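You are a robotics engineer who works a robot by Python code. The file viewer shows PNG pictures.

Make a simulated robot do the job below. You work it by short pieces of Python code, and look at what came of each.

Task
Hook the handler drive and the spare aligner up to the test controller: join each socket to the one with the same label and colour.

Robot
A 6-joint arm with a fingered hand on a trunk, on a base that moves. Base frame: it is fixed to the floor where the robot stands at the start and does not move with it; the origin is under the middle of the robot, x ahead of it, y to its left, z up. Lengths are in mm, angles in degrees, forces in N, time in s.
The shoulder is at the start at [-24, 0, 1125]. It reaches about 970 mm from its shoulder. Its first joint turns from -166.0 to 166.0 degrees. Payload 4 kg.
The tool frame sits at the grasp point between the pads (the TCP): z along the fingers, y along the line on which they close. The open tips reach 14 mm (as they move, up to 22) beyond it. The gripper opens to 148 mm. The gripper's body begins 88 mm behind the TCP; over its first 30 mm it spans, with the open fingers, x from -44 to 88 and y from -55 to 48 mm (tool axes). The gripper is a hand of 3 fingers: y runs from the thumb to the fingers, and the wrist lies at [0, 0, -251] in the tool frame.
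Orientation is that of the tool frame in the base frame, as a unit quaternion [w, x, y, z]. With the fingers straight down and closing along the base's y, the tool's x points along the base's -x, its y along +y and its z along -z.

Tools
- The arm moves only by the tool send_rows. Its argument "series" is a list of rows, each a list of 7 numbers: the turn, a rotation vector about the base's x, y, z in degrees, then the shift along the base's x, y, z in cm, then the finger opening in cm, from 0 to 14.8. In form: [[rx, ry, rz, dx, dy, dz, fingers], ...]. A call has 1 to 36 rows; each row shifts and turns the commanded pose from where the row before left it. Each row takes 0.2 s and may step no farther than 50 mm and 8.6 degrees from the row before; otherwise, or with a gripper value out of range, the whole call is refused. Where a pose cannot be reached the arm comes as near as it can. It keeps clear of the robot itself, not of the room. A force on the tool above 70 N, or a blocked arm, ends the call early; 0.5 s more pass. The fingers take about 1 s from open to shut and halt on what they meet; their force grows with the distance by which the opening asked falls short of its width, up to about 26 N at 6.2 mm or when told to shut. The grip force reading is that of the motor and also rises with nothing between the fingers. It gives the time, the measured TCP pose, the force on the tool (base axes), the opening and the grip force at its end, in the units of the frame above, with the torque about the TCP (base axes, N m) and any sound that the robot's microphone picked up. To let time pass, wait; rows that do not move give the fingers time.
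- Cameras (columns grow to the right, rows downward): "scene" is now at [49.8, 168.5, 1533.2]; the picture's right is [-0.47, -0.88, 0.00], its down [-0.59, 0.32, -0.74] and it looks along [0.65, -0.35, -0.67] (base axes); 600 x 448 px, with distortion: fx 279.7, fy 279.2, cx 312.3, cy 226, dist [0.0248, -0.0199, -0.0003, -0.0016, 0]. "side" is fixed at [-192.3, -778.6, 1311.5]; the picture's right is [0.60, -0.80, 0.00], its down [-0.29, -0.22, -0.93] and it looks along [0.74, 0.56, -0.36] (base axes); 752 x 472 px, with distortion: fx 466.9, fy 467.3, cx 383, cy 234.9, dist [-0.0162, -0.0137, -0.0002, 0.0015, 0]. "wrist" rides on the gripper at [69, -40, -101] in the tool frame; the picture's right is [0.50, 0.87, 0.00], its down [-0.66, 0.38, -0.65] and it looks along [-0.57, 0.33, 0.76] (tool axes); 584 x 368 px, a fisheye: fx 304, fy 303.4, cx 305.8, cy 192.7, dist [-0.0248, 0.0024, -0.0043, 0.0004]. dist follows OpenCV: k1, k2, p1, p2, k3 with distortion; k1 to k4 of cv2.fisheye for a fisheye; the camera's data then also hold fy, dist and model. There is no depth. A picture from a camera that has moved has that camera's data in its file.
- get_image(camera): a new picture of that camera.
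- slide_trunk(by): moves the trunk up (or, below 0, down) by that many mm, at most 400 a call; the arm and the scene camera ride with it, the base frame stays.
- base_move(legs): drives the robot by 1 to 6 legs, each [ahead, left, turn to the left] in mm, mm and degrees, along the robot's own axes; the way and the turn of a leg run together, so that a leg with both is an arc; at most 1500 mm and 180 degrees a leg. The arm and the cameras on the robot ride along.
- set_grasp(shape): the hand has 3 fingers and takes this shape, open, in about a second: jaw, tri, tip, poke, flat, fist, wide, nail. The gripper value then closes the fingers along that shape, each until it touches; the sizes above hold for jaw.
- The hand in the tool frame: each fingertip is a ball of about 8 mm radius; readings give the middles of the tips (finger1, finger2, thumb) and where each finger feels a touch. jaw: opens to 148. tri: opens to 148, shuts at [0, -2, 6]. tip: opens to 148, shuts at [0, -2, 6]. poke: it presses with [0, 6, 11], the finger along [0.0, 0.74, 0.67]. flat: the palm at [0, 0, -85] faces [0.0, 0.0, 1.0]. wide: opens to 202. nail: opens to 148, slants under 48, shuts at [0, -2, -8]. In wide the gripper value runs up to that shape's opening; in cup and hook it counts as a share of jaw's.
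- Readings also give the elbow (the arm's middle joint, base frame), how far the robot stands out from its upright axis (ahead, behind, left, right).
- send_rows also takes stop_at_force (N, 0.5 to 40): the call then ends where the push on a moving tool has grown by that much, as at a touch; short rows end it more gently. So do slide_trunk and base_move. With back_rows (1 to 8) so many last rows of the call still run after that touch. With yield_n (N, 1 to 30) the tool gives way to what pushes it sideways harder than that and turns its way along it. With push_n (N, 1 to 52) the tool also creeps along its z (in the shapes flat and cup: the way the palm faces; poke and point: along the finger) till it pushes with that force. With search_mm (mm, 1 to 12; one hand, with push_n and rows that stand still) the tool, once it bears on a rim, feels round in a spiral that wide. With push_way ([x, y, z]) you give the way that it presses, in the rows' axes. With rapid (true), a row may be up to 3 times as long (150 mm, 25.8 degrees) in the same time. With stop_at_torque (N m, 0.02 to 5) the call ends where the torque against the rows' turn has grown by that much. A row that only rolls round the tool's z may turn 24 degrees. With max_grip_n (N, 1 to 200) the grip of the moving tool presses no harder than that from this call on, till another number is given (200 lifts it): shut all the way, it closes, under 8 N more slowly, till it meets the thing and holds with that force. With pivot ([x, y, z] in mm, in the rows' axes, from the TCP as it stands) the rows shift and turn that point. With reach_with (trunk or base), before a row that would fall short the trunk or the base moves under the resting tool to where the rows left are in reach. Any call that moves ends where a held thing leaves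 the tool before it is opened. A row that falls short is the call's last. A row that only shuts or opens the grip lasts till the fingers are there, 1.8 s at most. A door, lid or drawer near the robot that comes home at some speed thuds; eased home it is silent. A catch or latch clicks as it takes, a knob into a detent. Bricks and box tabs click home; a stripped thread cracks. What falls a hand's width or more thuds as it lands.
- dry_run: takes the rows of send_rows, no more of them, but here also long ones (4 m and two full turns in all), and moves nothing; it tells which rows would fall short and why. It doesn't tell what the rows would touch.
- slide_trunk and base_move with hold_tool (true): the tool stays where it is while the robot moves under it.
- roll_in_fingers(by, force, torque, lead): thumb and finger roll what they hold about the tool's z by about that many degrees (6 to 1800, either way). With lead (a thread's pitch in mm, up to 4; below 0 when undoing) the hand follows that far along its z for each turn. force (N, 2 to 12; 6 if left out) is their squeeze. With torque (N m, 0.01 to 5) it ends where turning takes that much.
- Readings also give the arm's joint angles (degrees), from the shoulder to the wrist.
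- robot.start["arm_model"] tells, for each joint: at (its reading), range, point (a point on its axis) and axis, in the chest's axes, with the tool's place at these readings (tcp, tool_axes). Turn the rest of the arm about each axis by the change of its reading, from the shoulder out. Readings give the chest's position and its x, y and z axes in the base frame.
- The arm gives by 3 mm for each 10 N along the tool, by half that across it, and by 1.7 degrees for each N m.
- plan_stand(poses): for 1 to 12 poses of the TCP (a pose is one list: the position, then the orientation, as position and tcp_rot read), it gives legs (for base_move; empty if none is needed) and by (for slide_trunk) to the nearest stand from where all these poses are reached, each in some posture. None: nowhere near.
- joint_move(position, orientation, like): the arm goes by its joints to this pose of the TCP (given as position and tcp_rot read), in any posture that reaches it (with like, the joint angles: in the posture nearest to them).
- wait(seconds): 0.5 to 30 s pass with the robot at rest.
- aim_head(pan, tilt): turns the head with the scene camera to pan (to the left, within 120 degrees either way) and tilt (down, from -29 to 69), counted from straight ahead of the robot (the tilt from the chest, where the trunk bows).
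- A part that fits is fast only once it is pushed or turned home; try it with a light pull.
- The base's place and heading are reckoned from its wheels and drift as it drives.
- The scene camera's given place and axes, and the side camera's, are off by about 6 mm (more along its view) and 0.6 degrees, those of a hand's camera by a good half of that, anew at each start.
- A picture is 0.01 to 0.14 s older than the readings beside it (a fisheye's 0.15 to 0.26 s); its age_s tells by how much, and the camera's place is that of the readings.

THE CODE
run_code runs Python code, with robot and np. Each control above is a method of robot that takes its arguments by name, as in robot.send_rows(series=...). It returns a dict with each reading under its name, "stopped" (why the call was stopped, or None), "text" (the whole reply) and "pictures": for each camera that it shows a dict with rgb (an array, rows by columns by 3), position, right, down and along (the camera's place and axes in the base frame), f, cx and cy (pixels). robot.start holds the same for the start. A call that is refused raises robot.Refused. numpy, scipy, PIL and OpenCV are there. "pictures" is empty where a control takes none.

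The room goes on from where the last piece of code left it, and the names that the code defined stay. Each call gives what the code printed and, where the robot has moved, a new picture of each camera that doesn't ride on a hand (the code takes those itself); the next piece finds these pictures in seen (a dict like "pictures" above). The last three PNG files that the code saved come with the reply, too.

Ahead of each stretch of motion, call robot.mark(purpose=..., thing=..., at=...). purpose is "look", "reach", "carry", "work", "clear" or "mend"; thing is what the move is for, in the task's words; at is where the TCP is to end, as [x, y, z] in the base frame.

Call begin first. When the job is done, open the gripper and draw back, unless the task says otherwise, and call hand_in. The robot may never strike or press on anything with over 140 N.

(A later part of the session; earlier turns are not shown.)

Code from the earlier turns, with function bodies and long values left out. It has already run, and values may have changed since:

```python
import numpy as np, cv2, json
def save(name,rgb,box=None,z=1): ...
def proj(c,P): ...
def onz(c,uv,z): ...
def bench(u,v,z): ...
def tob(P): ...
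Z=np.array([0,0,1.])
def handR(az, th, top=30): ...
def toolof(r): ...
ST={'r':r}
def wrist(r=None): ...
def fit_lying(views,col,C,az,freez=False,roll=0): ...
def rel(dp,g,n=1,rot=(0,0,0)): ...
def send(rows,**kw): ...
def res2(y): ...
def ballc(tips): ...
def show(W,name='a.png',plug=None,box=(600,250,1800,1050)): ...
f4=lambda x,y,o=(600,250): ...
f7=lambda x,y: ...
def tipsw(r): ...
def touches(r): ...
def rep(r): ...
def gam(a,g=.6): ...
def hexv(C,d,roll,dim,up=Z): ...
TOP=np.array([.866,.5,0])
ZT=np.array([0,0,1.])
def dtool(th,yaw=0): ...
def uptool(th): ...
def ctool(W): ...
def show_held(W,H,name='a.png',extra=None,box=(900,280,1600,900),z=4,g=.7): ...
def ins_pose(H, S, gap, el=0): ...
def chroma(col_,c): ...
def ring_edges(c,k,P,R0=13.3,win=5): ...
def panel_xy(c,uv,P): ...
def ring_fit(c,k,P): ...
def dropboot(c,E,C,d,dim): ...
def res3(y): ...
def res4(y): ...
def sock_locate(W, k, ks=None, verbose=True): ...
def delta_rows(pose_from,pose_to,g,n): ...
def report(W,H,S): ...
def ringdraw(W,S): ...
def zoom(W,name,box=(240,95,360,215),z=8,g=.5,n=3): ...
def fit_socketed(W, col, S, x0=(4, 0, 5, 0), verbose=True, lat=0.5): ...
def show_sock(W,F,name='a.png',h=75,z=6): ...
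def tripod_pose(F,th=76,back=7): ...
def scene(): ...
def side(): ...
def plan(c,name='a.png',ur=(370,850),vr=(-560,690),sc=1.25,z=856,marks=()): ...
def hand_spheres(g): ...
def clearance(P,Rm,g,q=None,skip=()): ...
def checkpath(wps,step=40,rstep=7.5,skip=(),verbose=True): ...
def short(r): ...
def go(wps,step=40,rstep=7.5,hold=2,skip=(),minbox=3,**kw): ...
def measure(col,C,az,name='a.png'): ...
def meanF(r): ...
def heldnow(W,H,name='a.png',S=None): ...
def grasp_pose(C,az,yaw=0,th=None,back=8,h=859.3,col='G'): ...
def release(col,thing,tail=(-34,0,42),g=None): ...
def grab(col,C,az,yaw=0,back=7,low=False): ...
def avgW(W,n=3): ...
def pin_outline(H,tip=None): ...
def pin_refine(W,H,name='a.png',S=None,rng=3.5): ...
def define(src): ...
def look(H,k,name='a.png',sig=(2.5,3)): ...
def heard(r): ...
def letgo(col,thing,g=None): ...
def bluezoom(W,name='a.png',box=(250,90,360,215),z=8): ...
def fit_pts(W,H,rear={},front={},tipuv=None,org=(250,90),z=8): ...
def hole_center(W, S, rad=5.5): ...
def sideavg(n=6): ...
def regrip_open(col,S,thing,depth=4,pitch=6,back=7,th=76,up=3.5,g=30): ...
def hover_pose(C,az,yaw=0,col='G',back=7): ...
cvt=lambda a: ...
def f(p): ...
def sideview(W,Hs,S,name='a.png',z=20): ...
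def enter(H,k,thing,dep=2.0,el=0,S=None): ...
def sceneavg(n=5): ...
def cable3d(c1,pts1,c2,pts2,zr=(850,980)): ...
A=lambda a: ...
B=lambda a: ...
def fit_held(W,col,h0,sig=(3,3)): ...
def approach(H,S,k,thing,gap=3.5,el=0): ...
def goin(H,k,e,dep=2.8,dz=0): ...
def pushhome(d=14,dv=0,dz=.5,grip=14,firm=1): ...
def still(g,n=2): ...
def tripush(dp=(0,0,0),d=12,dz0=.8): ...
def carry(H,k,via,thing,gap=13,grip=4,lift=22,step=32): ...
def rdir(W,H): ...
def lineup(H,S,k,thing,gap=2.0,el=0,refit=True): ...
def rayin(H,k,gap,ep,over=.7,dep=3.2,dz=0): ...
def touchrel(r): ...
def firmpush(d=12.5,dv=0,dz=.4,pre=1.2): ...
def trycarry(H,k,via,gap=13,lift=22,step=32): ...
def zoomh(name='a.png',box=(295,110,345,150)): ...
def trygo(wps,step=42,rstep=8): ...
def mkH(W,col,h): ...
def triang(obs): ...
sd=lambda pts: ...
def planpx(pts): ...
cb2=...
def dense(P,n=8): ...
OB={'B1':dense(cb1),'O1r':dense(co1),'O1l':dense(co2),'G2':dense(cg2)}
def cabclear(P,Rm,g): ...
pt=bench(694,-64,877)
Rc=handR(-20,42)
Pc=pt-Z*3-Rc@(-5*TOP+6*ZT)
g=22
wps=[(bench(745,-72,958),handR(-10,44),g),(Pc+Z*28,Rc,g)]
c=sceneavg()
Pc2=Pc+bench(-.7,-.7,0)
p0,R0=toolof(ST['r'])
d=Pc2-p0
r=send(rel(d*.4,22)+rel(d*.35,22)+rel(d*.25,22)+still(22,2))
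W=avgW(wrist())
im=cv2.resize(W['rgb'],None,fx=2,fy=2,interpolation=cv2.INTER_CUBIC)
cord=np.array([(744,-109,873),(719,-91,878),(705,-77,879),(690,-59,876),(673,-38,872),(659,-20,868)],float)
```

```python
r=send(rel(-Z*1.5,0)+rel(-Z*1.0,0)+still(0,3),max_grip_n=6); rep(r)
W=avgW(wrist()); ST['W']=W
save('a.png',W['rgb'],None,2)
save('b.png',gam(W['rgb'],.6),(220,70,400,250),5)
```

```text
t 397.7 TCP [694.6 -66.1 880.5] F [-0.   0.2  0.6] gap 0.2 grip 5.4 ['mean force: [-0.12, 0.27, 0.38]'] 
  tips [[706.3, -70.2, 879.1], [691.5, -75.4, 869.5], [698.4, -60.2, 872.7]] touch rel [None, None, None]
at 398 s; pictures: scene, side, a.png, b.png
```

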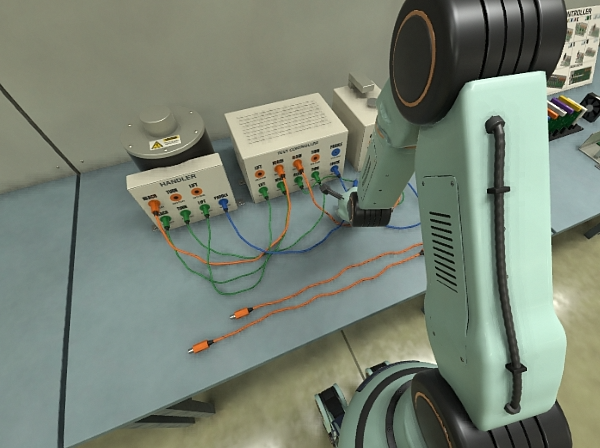

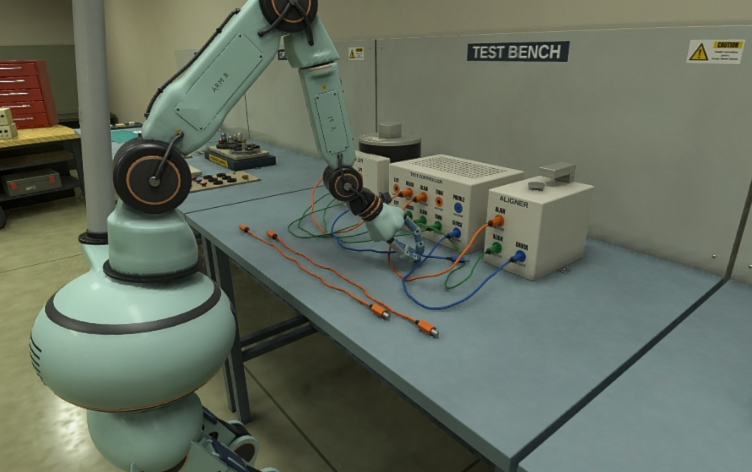

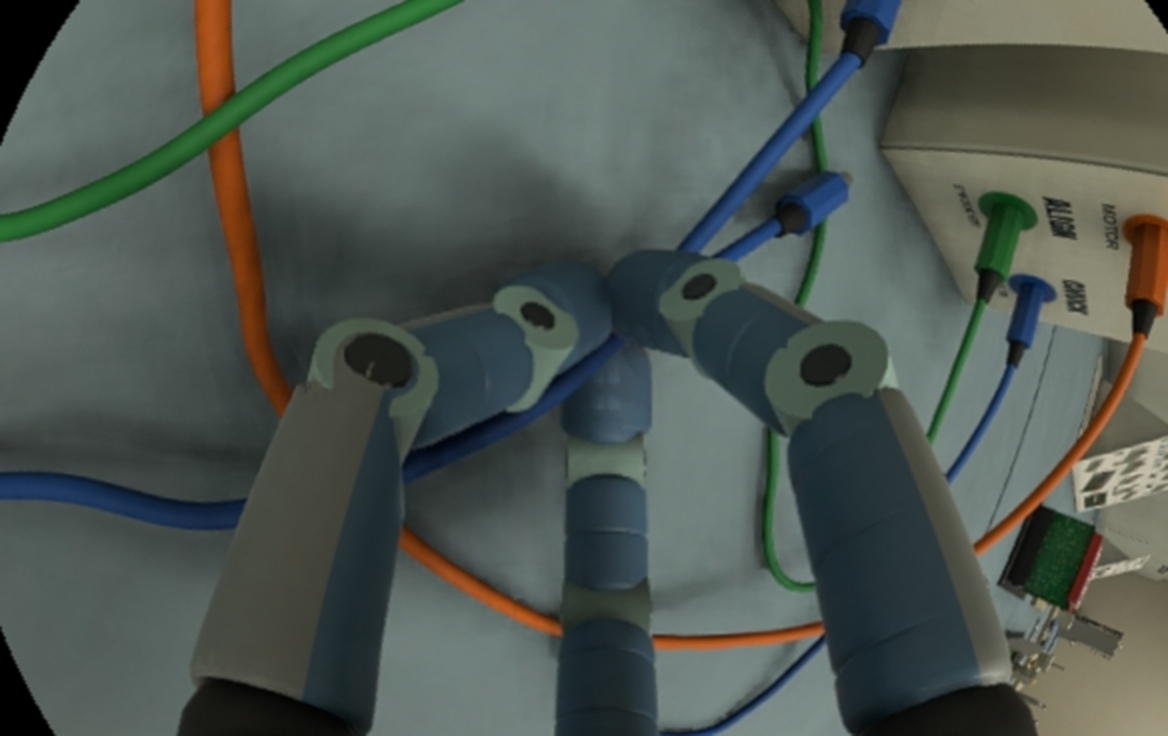

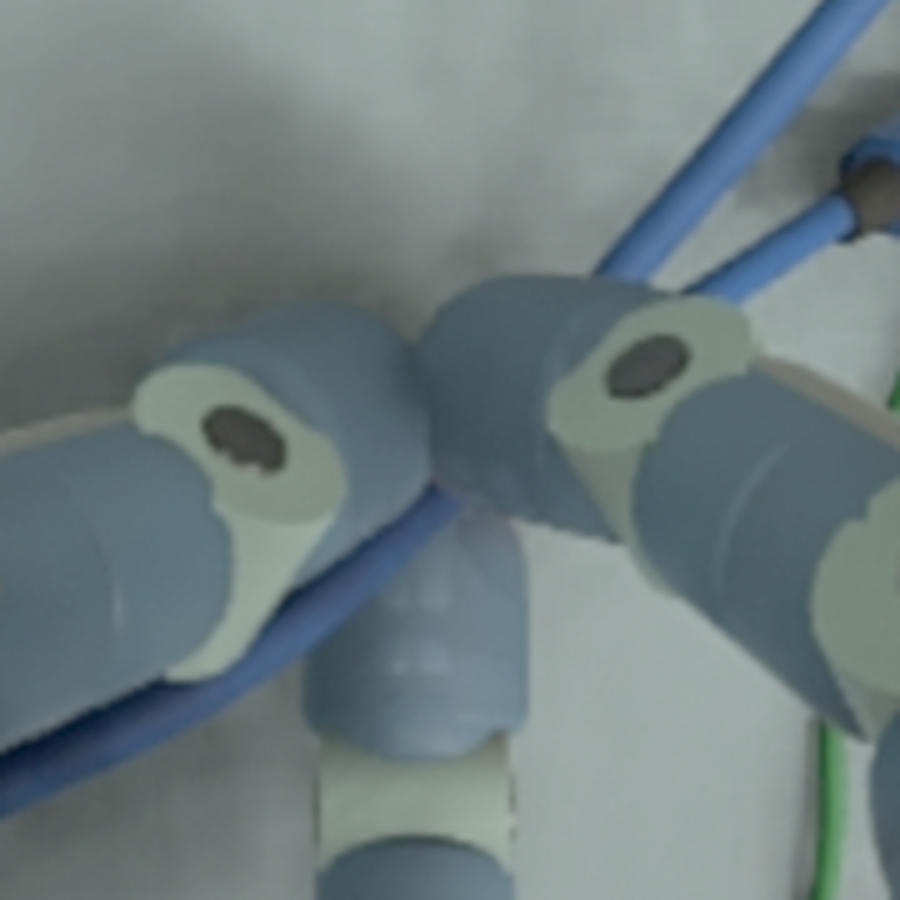

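```python
r=send(rel(Z*8,0)+rel(Z*12,0)+rel(Z*10,0)+still(0,2)); rep(r)
W=avgW(wrist()); ST['W']=W
save('a.png',W['rgb'],None,2)
c=sideavg(); save('b.png',c['rgb'],(340,170,540,340),5)
```

```text
t 399.2 TCP [695.8 -67.3 909.1] F [-0.5  0.1  0.6] gap 0.2 grip 6.1 ['mean force: [0.11, -0.3, -0.15]'] 
  tips [[706.1, -69.9, 908.1], [694.5, -76.0, 899.6], [700.4, -62.5, 901.6]] touch rel [None, None, None]
at 399 s; pictures: scene, side, a.png, b.png
```

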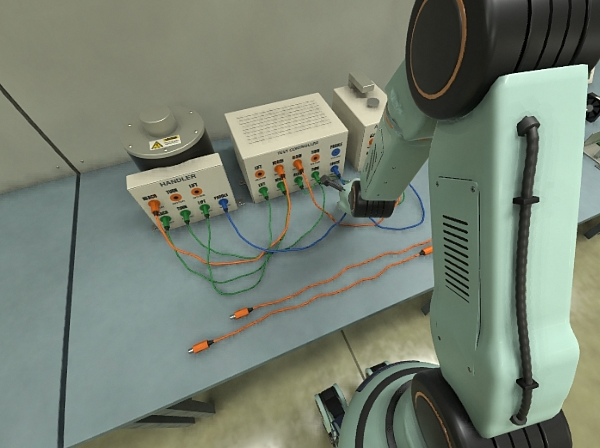

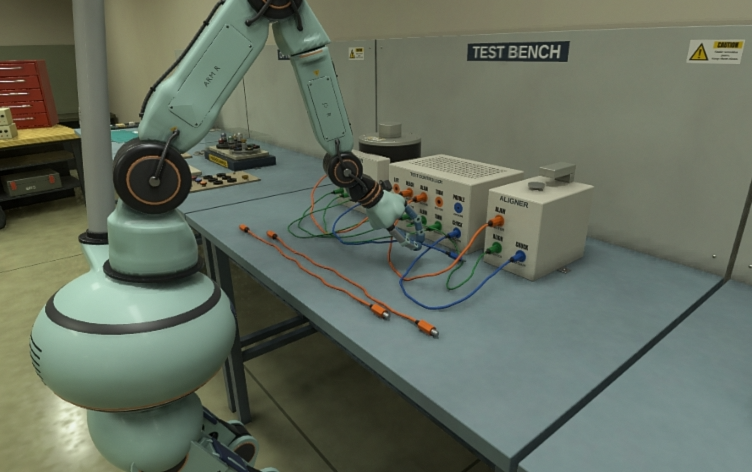

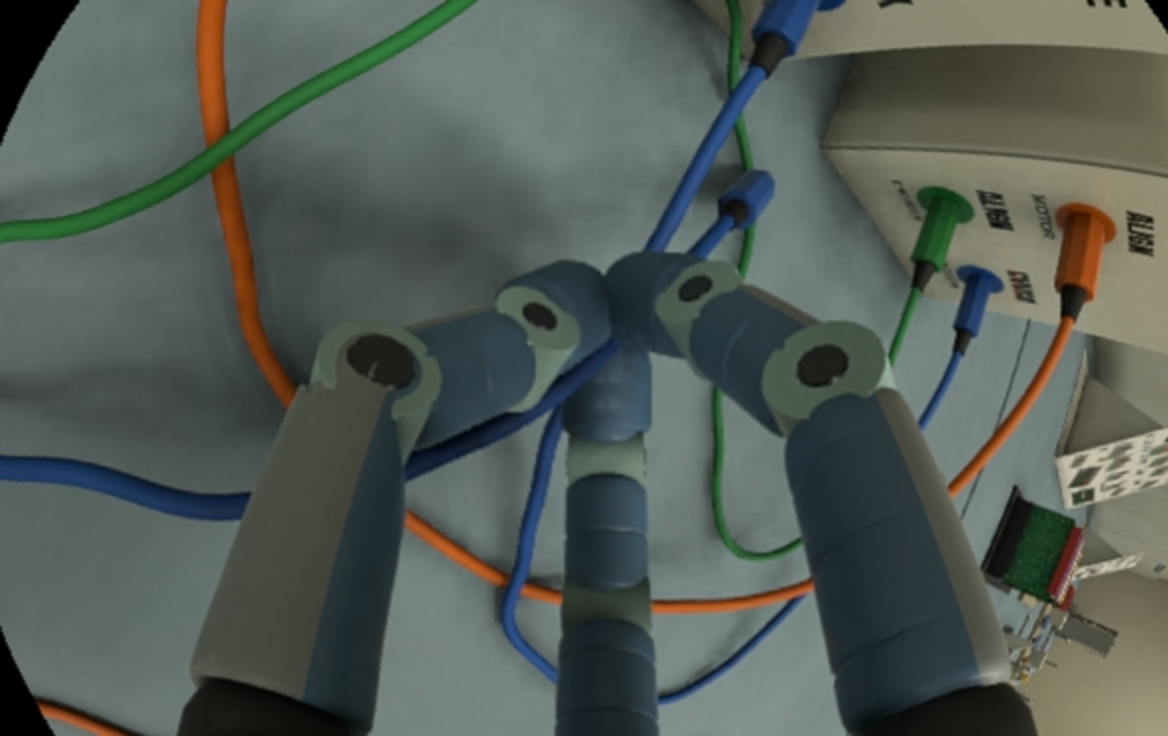

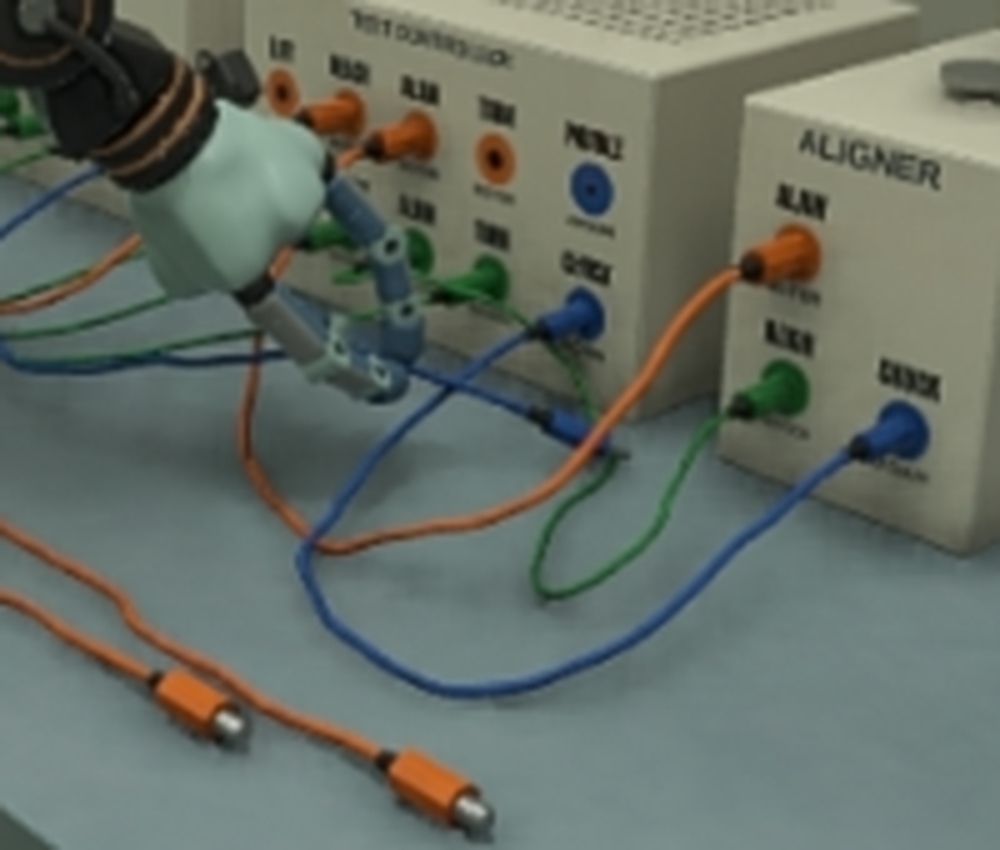

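```python
c=sideavg(); plan(c,'a.png',ur=(440,840),vr=(-340,240),sc=2.0,z=853)
c2=sceneavg(); plan(c2,'b.png',ur=(440,840),vr=(-340,240),sc=2.0,z=853)
wps=[(bench(688,-58,972),handR(-28,48),0),(bench(625,-5,985),handR(-50,52),0),(bench(580,35,950),handR(-62,55),0)]
print(trygo(wps,step=30,rstep=6)); checkpath(wps,30,6)
```

```text
True every row is in reach
fingertips at the last pose, as now be
True
10 rows {'box': (110.7, 'row', 0, np.int64(6)), 'table': (61.5, 'row', 0, np.int64(20)), 'plug': (73.1, 'row', 0, np.int64(0), 'C_bC')} J4 18.0 97.0 J5 -27.0 J6 36.0 54.0 maxstep 13.0
at 399 s; pictures: scene, side, a.png, b.png
```

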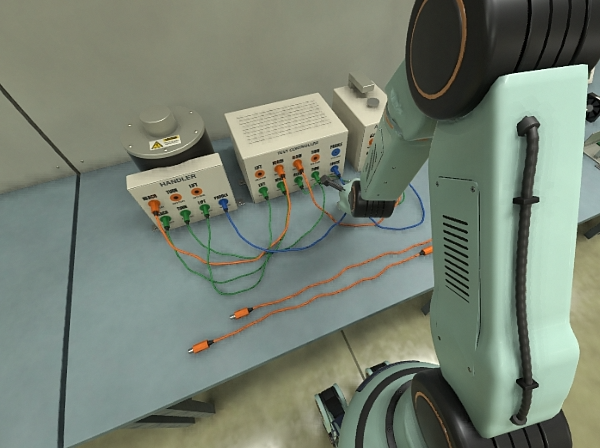

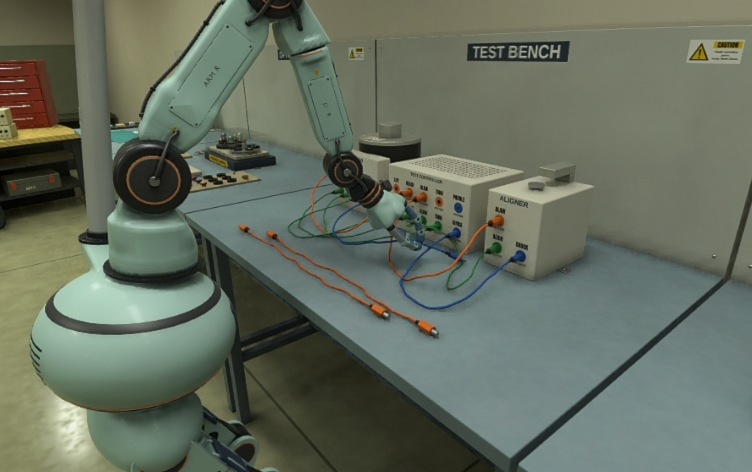

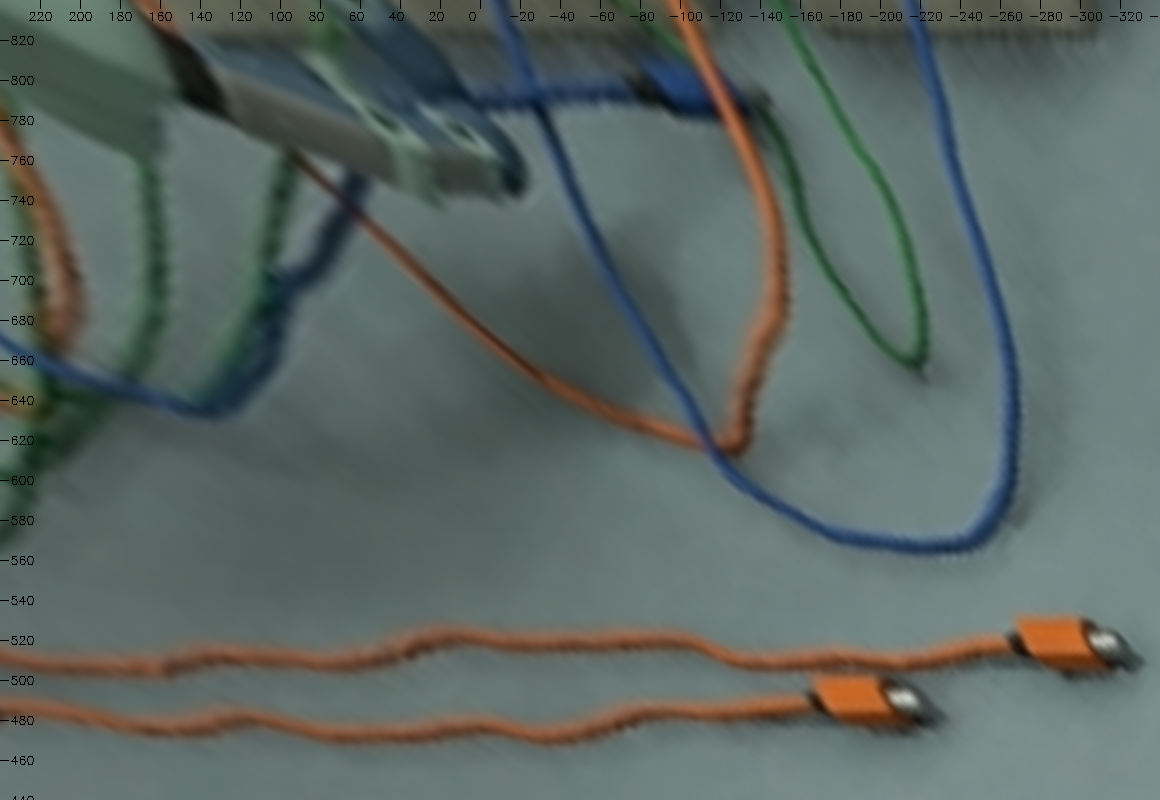

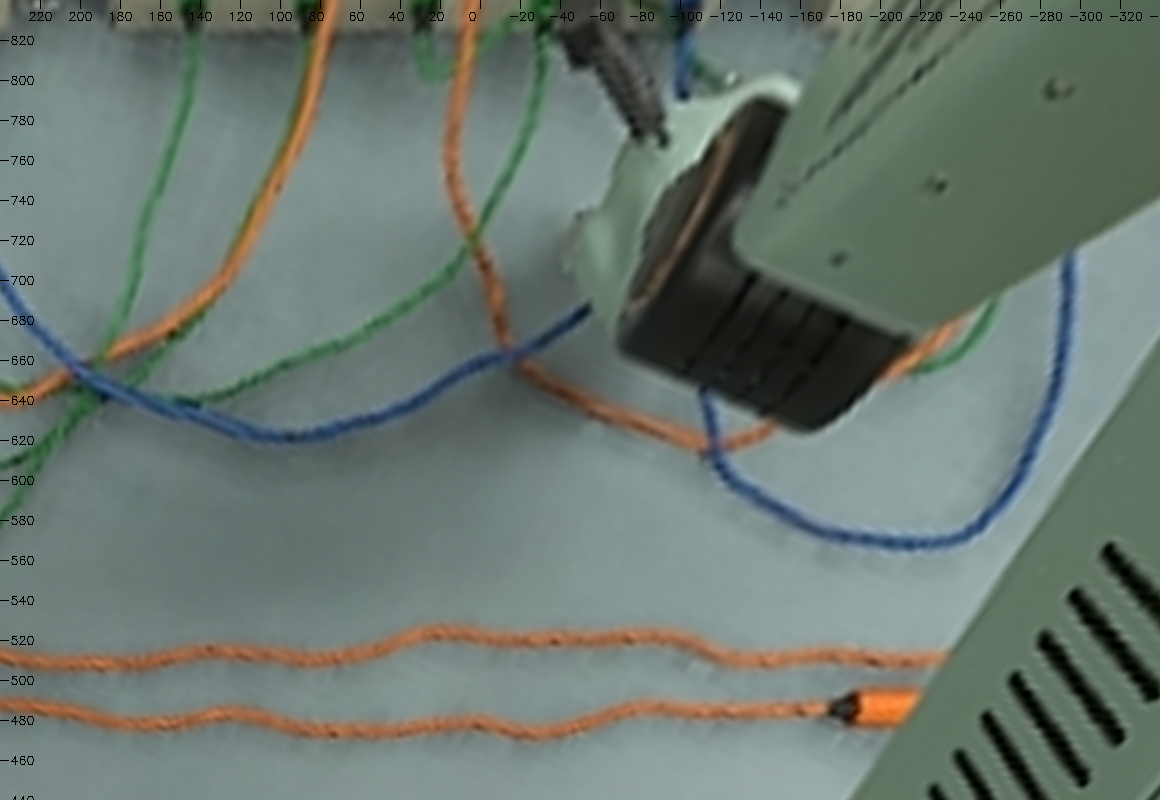

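```python
wps=[(bench(688,-58,972),handR(-28,48),0),(bench(622,-5,985),handR(-50,52),0),(bench(570,35,950),handR(-64,55),0)]
robot.mark(purpose='mend',thing='blue PADDLE lead',at=[float(a) for a in bench(566,48,872)])
r=go(wps,step=26,rstep=6); rep(r)
W=avgW(wrist()); ST['W']=W
save('a.png',W['rgb'],None,2)
c=sideavg(); save('b.png',c['rgb'],(280,170,480,340),5)
```

```text
11 rows {'box': (110.3, 'row', 0, np.int64(6)), 'table': (59.0, 'row', 0, np.int64(20)), 'plug': (72.0, 'row', 0, np.int64(0), 'C_bC')} J4 17.0 100.0 J5 -27.0 J6 36.0 55.0 maxstep 12.0
t 401.9 TCP [568.3  35.3 950.8] F [-0.6 -0.   0.9] gap 0.2 grip 5.9 ['mean force: [-0.35, 0.41, -0.33]'] 
  tips [[574.2, 28.1, 952.4], [560.7, 27.9, 942.8], [575.7, 34.0, 944.0]] touch rel [None, None, None]
at 402 s; pictures: scene, side, a.png, b.png
```

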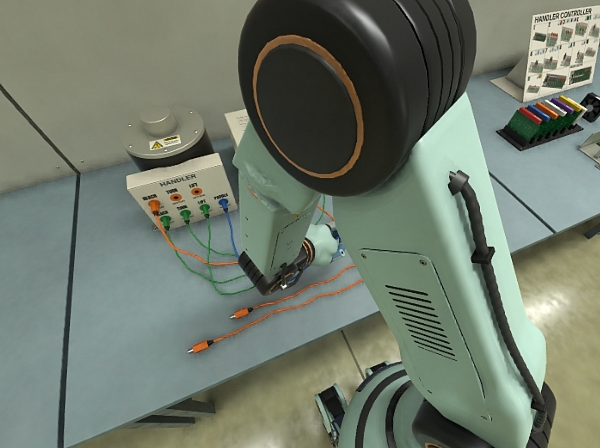

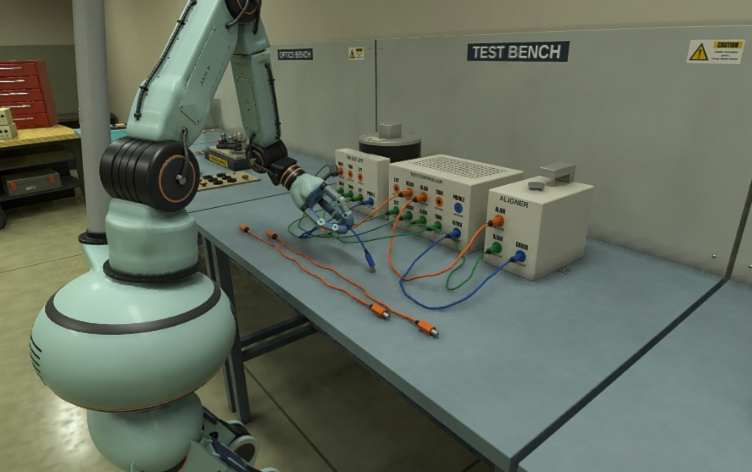

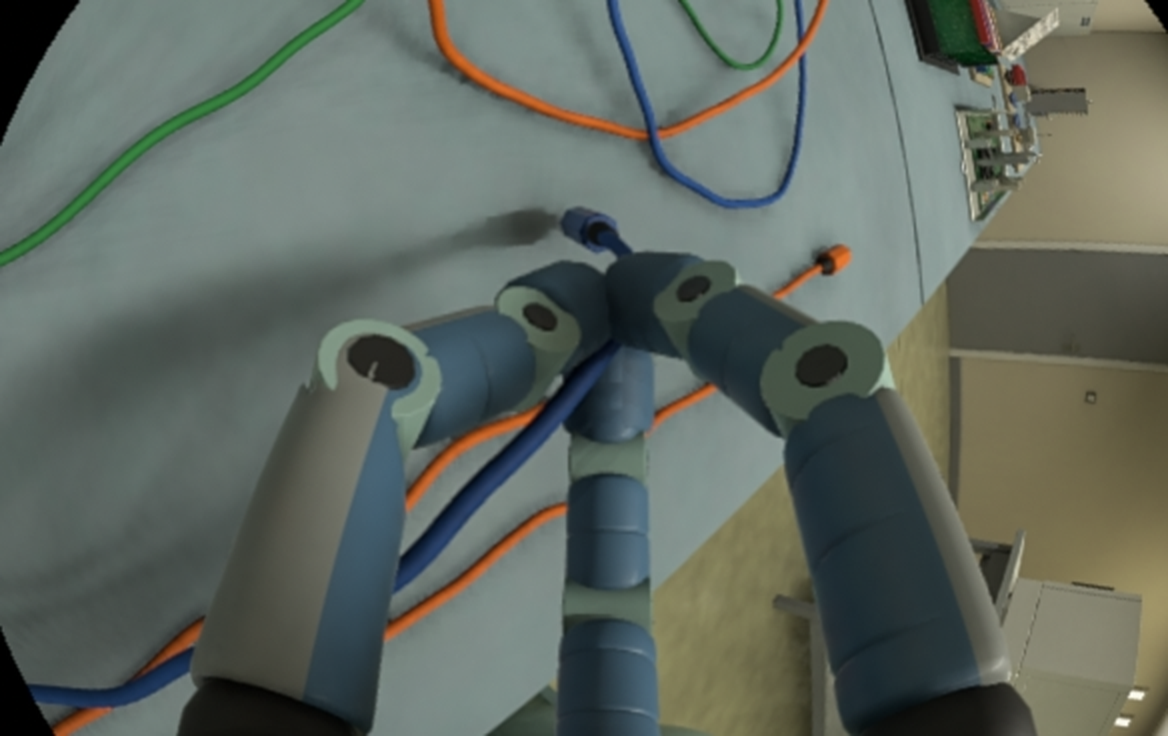

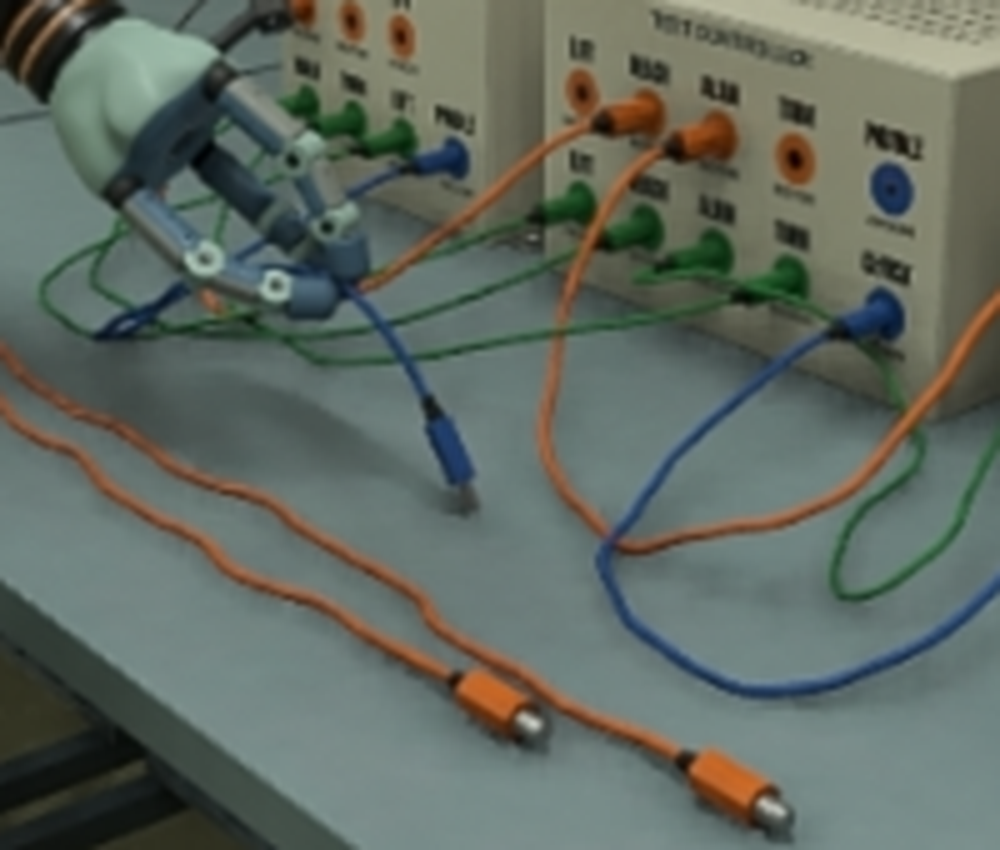

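```python
wps=[(bench(570,56,915),handR(-70,55),0),(bench(571,72,872),handR(-76,55),0)]
r=go(wps,step=14,rstep=4); rep(r)
W=avgW(wrist()); ST['W']=W
save('a.png',W['rgb'],None,2)
c=sideavg(); save('b.png',c['rgb'],(280,170,480,340),5)
```

```text
8 rows {'box': (181.6, 'row', 7, np.int64(34)), 'table': (5.3, 'row', 7, np.int64(10)), 'plug': (99.0, 'row', 0, 0)} J4 101.0 112.0 J5 -60.0 J6 46.0 51.0 maxstep 2.0
t 404.3 TCP [572.   72.9 873.5] F [-0.1  0.2  0.2] gap 0.2 grip 6.2 ['mean force: [0.09, 0.07, -0.58]'] 
  tips [[576.3, 64.7, 875.1], [563.1, 67.3, 865.4], [579.0, 70.3, 866.8]] touch rel [None, None, None]
at 404 s; pictures: scene, side, a.png, b.png
```

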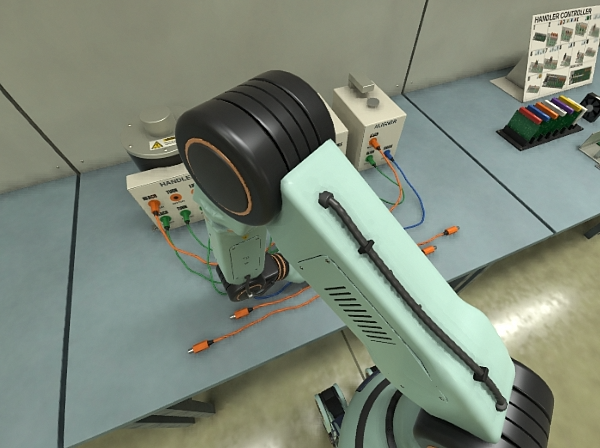

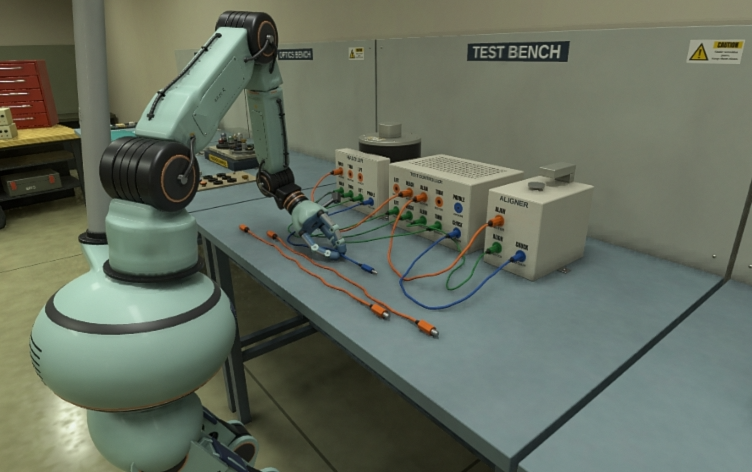

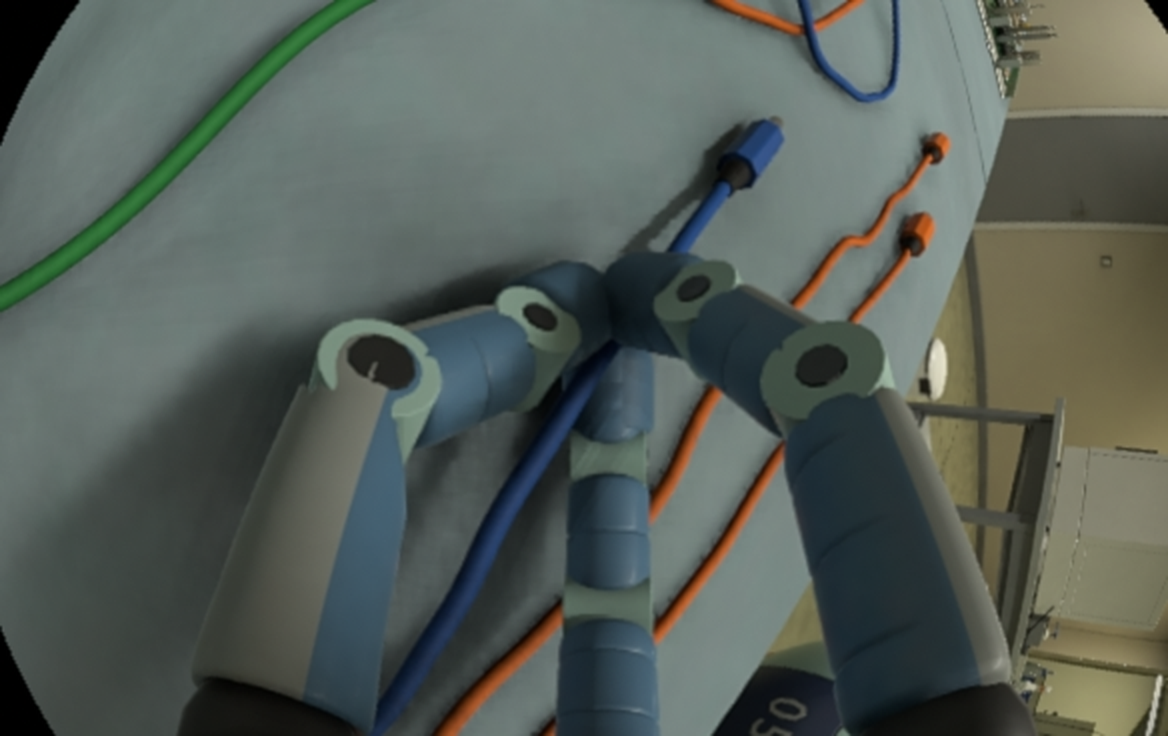

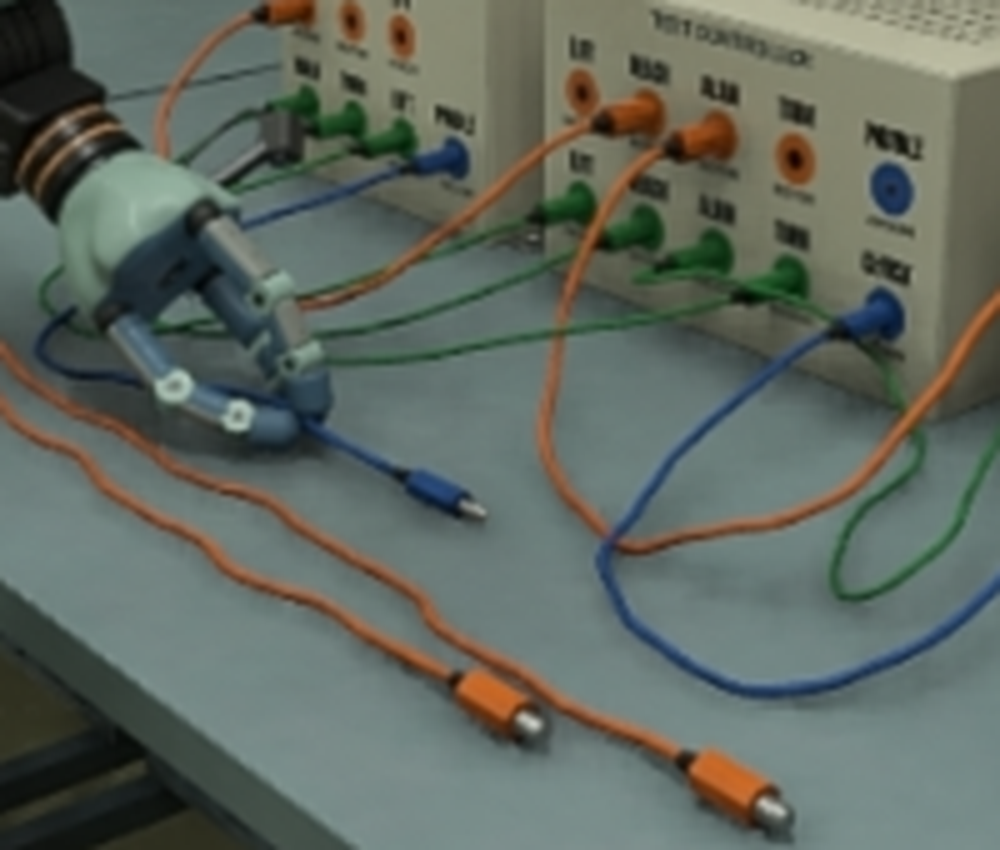

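```python
W=ST['W']
P=onz(W,(752/2,150/2),856.7)[0]; print(tob(P))
p,res,n=fit_lying([W],'B',P,-80); print(tob(p[:3]),p[3],res,n)
C=p[:3]; az=p[3]
ph,Rh=hover_pose(C,az,0,'B',back=7.5)
p0,R0=toolof(ST['r'])
robot.mark(purpose='mend',thing='blue PADDLE plug',at=[float(a) for a in grasp_pose(C,az,0,col='B',back=7.5)[0]])
r=send(rel(Z*1,28,1)+rel(Z*2,28,1))
wps=[(p0+Z*16,R0,28),((p0+ph)/2+Z*12,Rh,28),(ph,Rh,28)]
r=go(wps,step=22,rstep=6)
C2,az2=measure('B',C,az); az2=(az2+180)%360-180
footprint(ST['W'],'B',C2,az2,0,name='b.png',back=7.5)
save('c.png',ST['W']['rgb'],None,2)
```

```text
[584.2 -33.1 856.7]
[583.6 -31.  856.7] -79.3252622127566 0.30776701418466246 [51]
t 405.2 TCP [571.7  72.1 876.6] F [ 0.6 -1.1  0.1] gap 29.4 grip 0.1 [] 
6 rows {'box': (169.6, 'row', 5, np.int64(34)), 'table': (14.2, 'row', 5, np.int64(10)), 'plug': (99.0, 'row', 0, 0)} J4 106.0 113.0 J5 -60.0 J6 48.0 50.0 maxstep 3.0
t 407.0 TCP [577.8  -3.6 886.2] F [-0.2 -0.4 -0.7] gap 27.8 grip 0.2 ['mean force: [0.08, -0.68, -0.14]'] 
plug [582.7 -28.2 856.7] -66.0 moved [-0.9  2.8  0. ] n 45 res 0.06
at 407 s; pictures: scene, side, a.png, b.png, c.png
```

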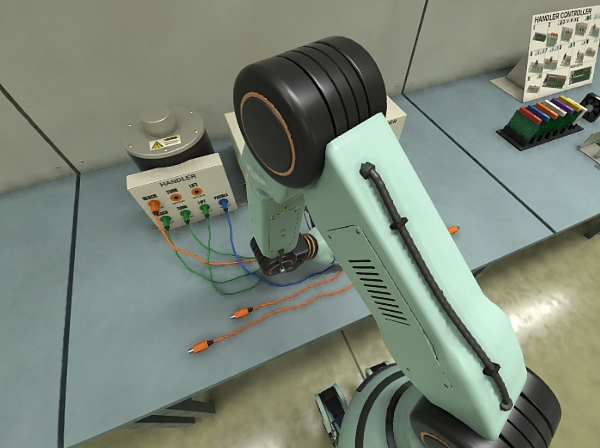

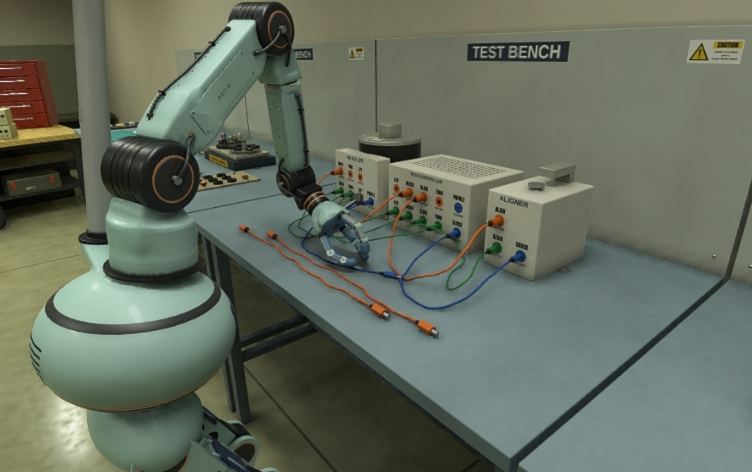

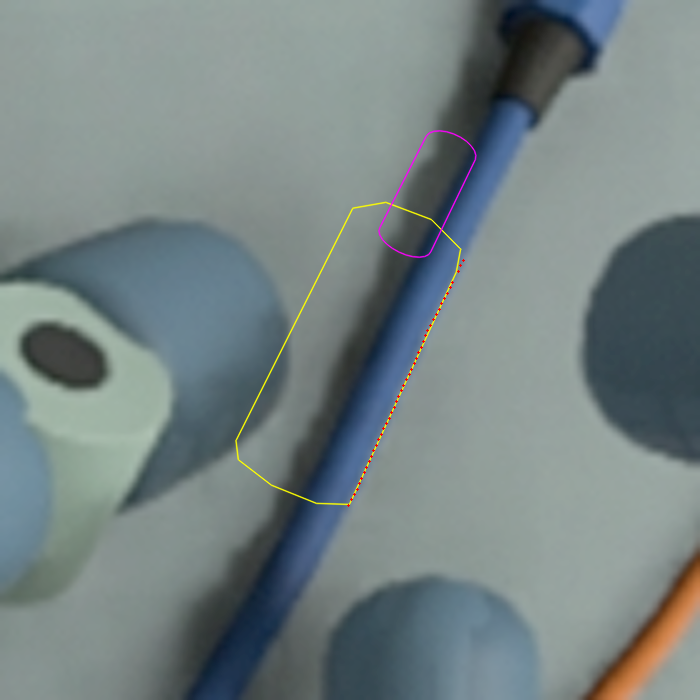

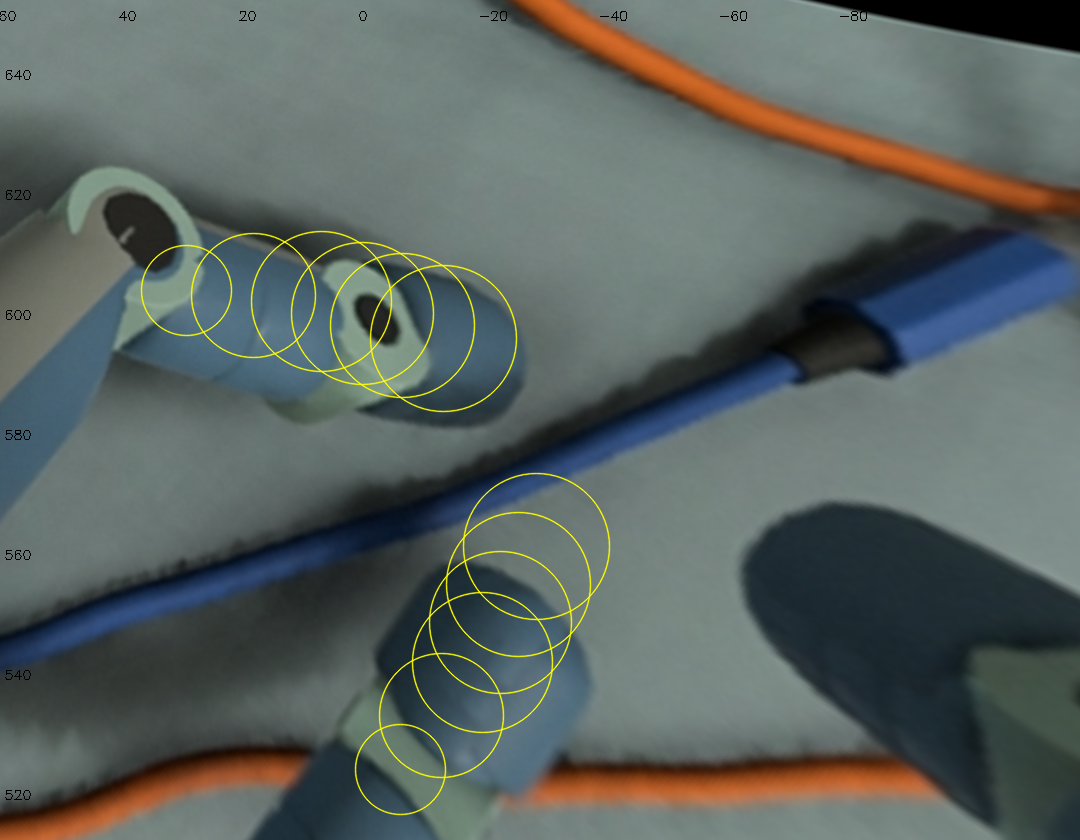

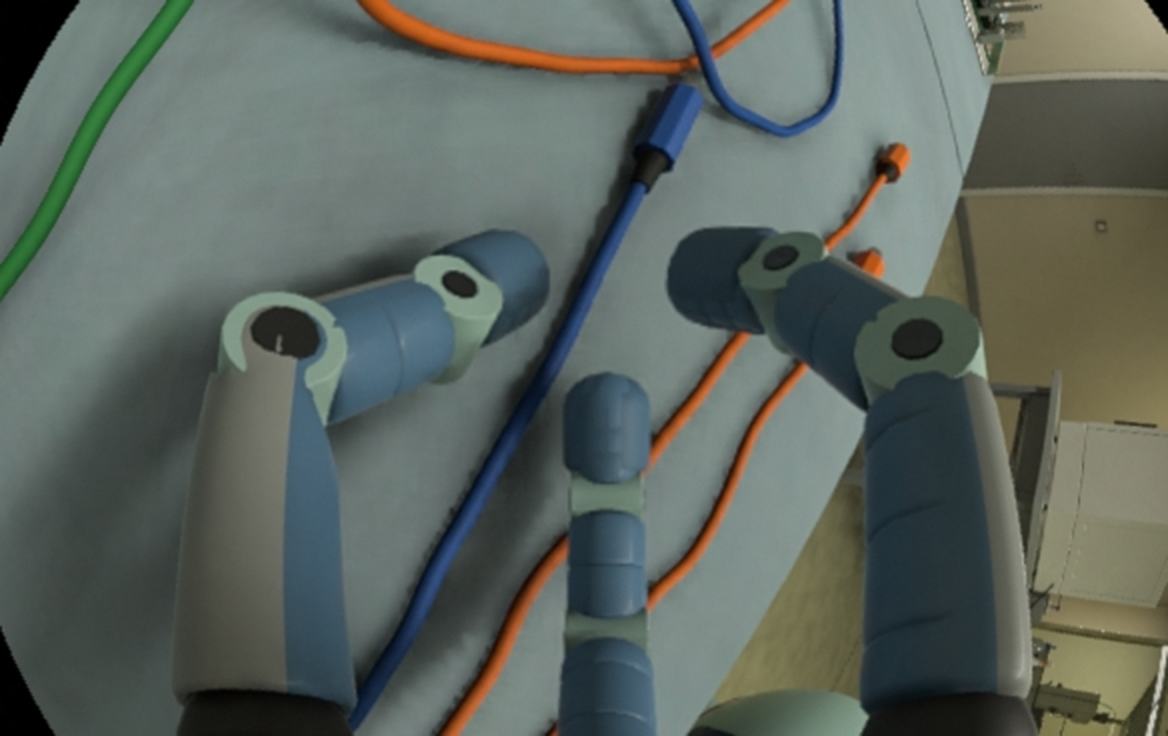

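```python
W=avgW(ST['W']); ST['W']=W
P=onz(W,(668/2,125/2),856.7)[0]; print(tob(P))
p,res,n=fit_lying([W],'B',P,-66); print(tob(p[:3]),p[3],res,n)
C=p[:3]; az=p[3]
footprint(W,'B',C,az,0,name='a.png',back=7.5)
footprint(W,'B',C,az,-8,name='b.png',back=7.5,g=24)
c=sideavg(); save('c.png',c['rgb'],(320,210,480,340),6)
```

```text
[603.8 -89.4 856.7]
[603.6 -89.8 856.7] -66.50674583975382 0.13328496593913997 [52]
at 407 s; pictures: a.png, b.png, c.png
```

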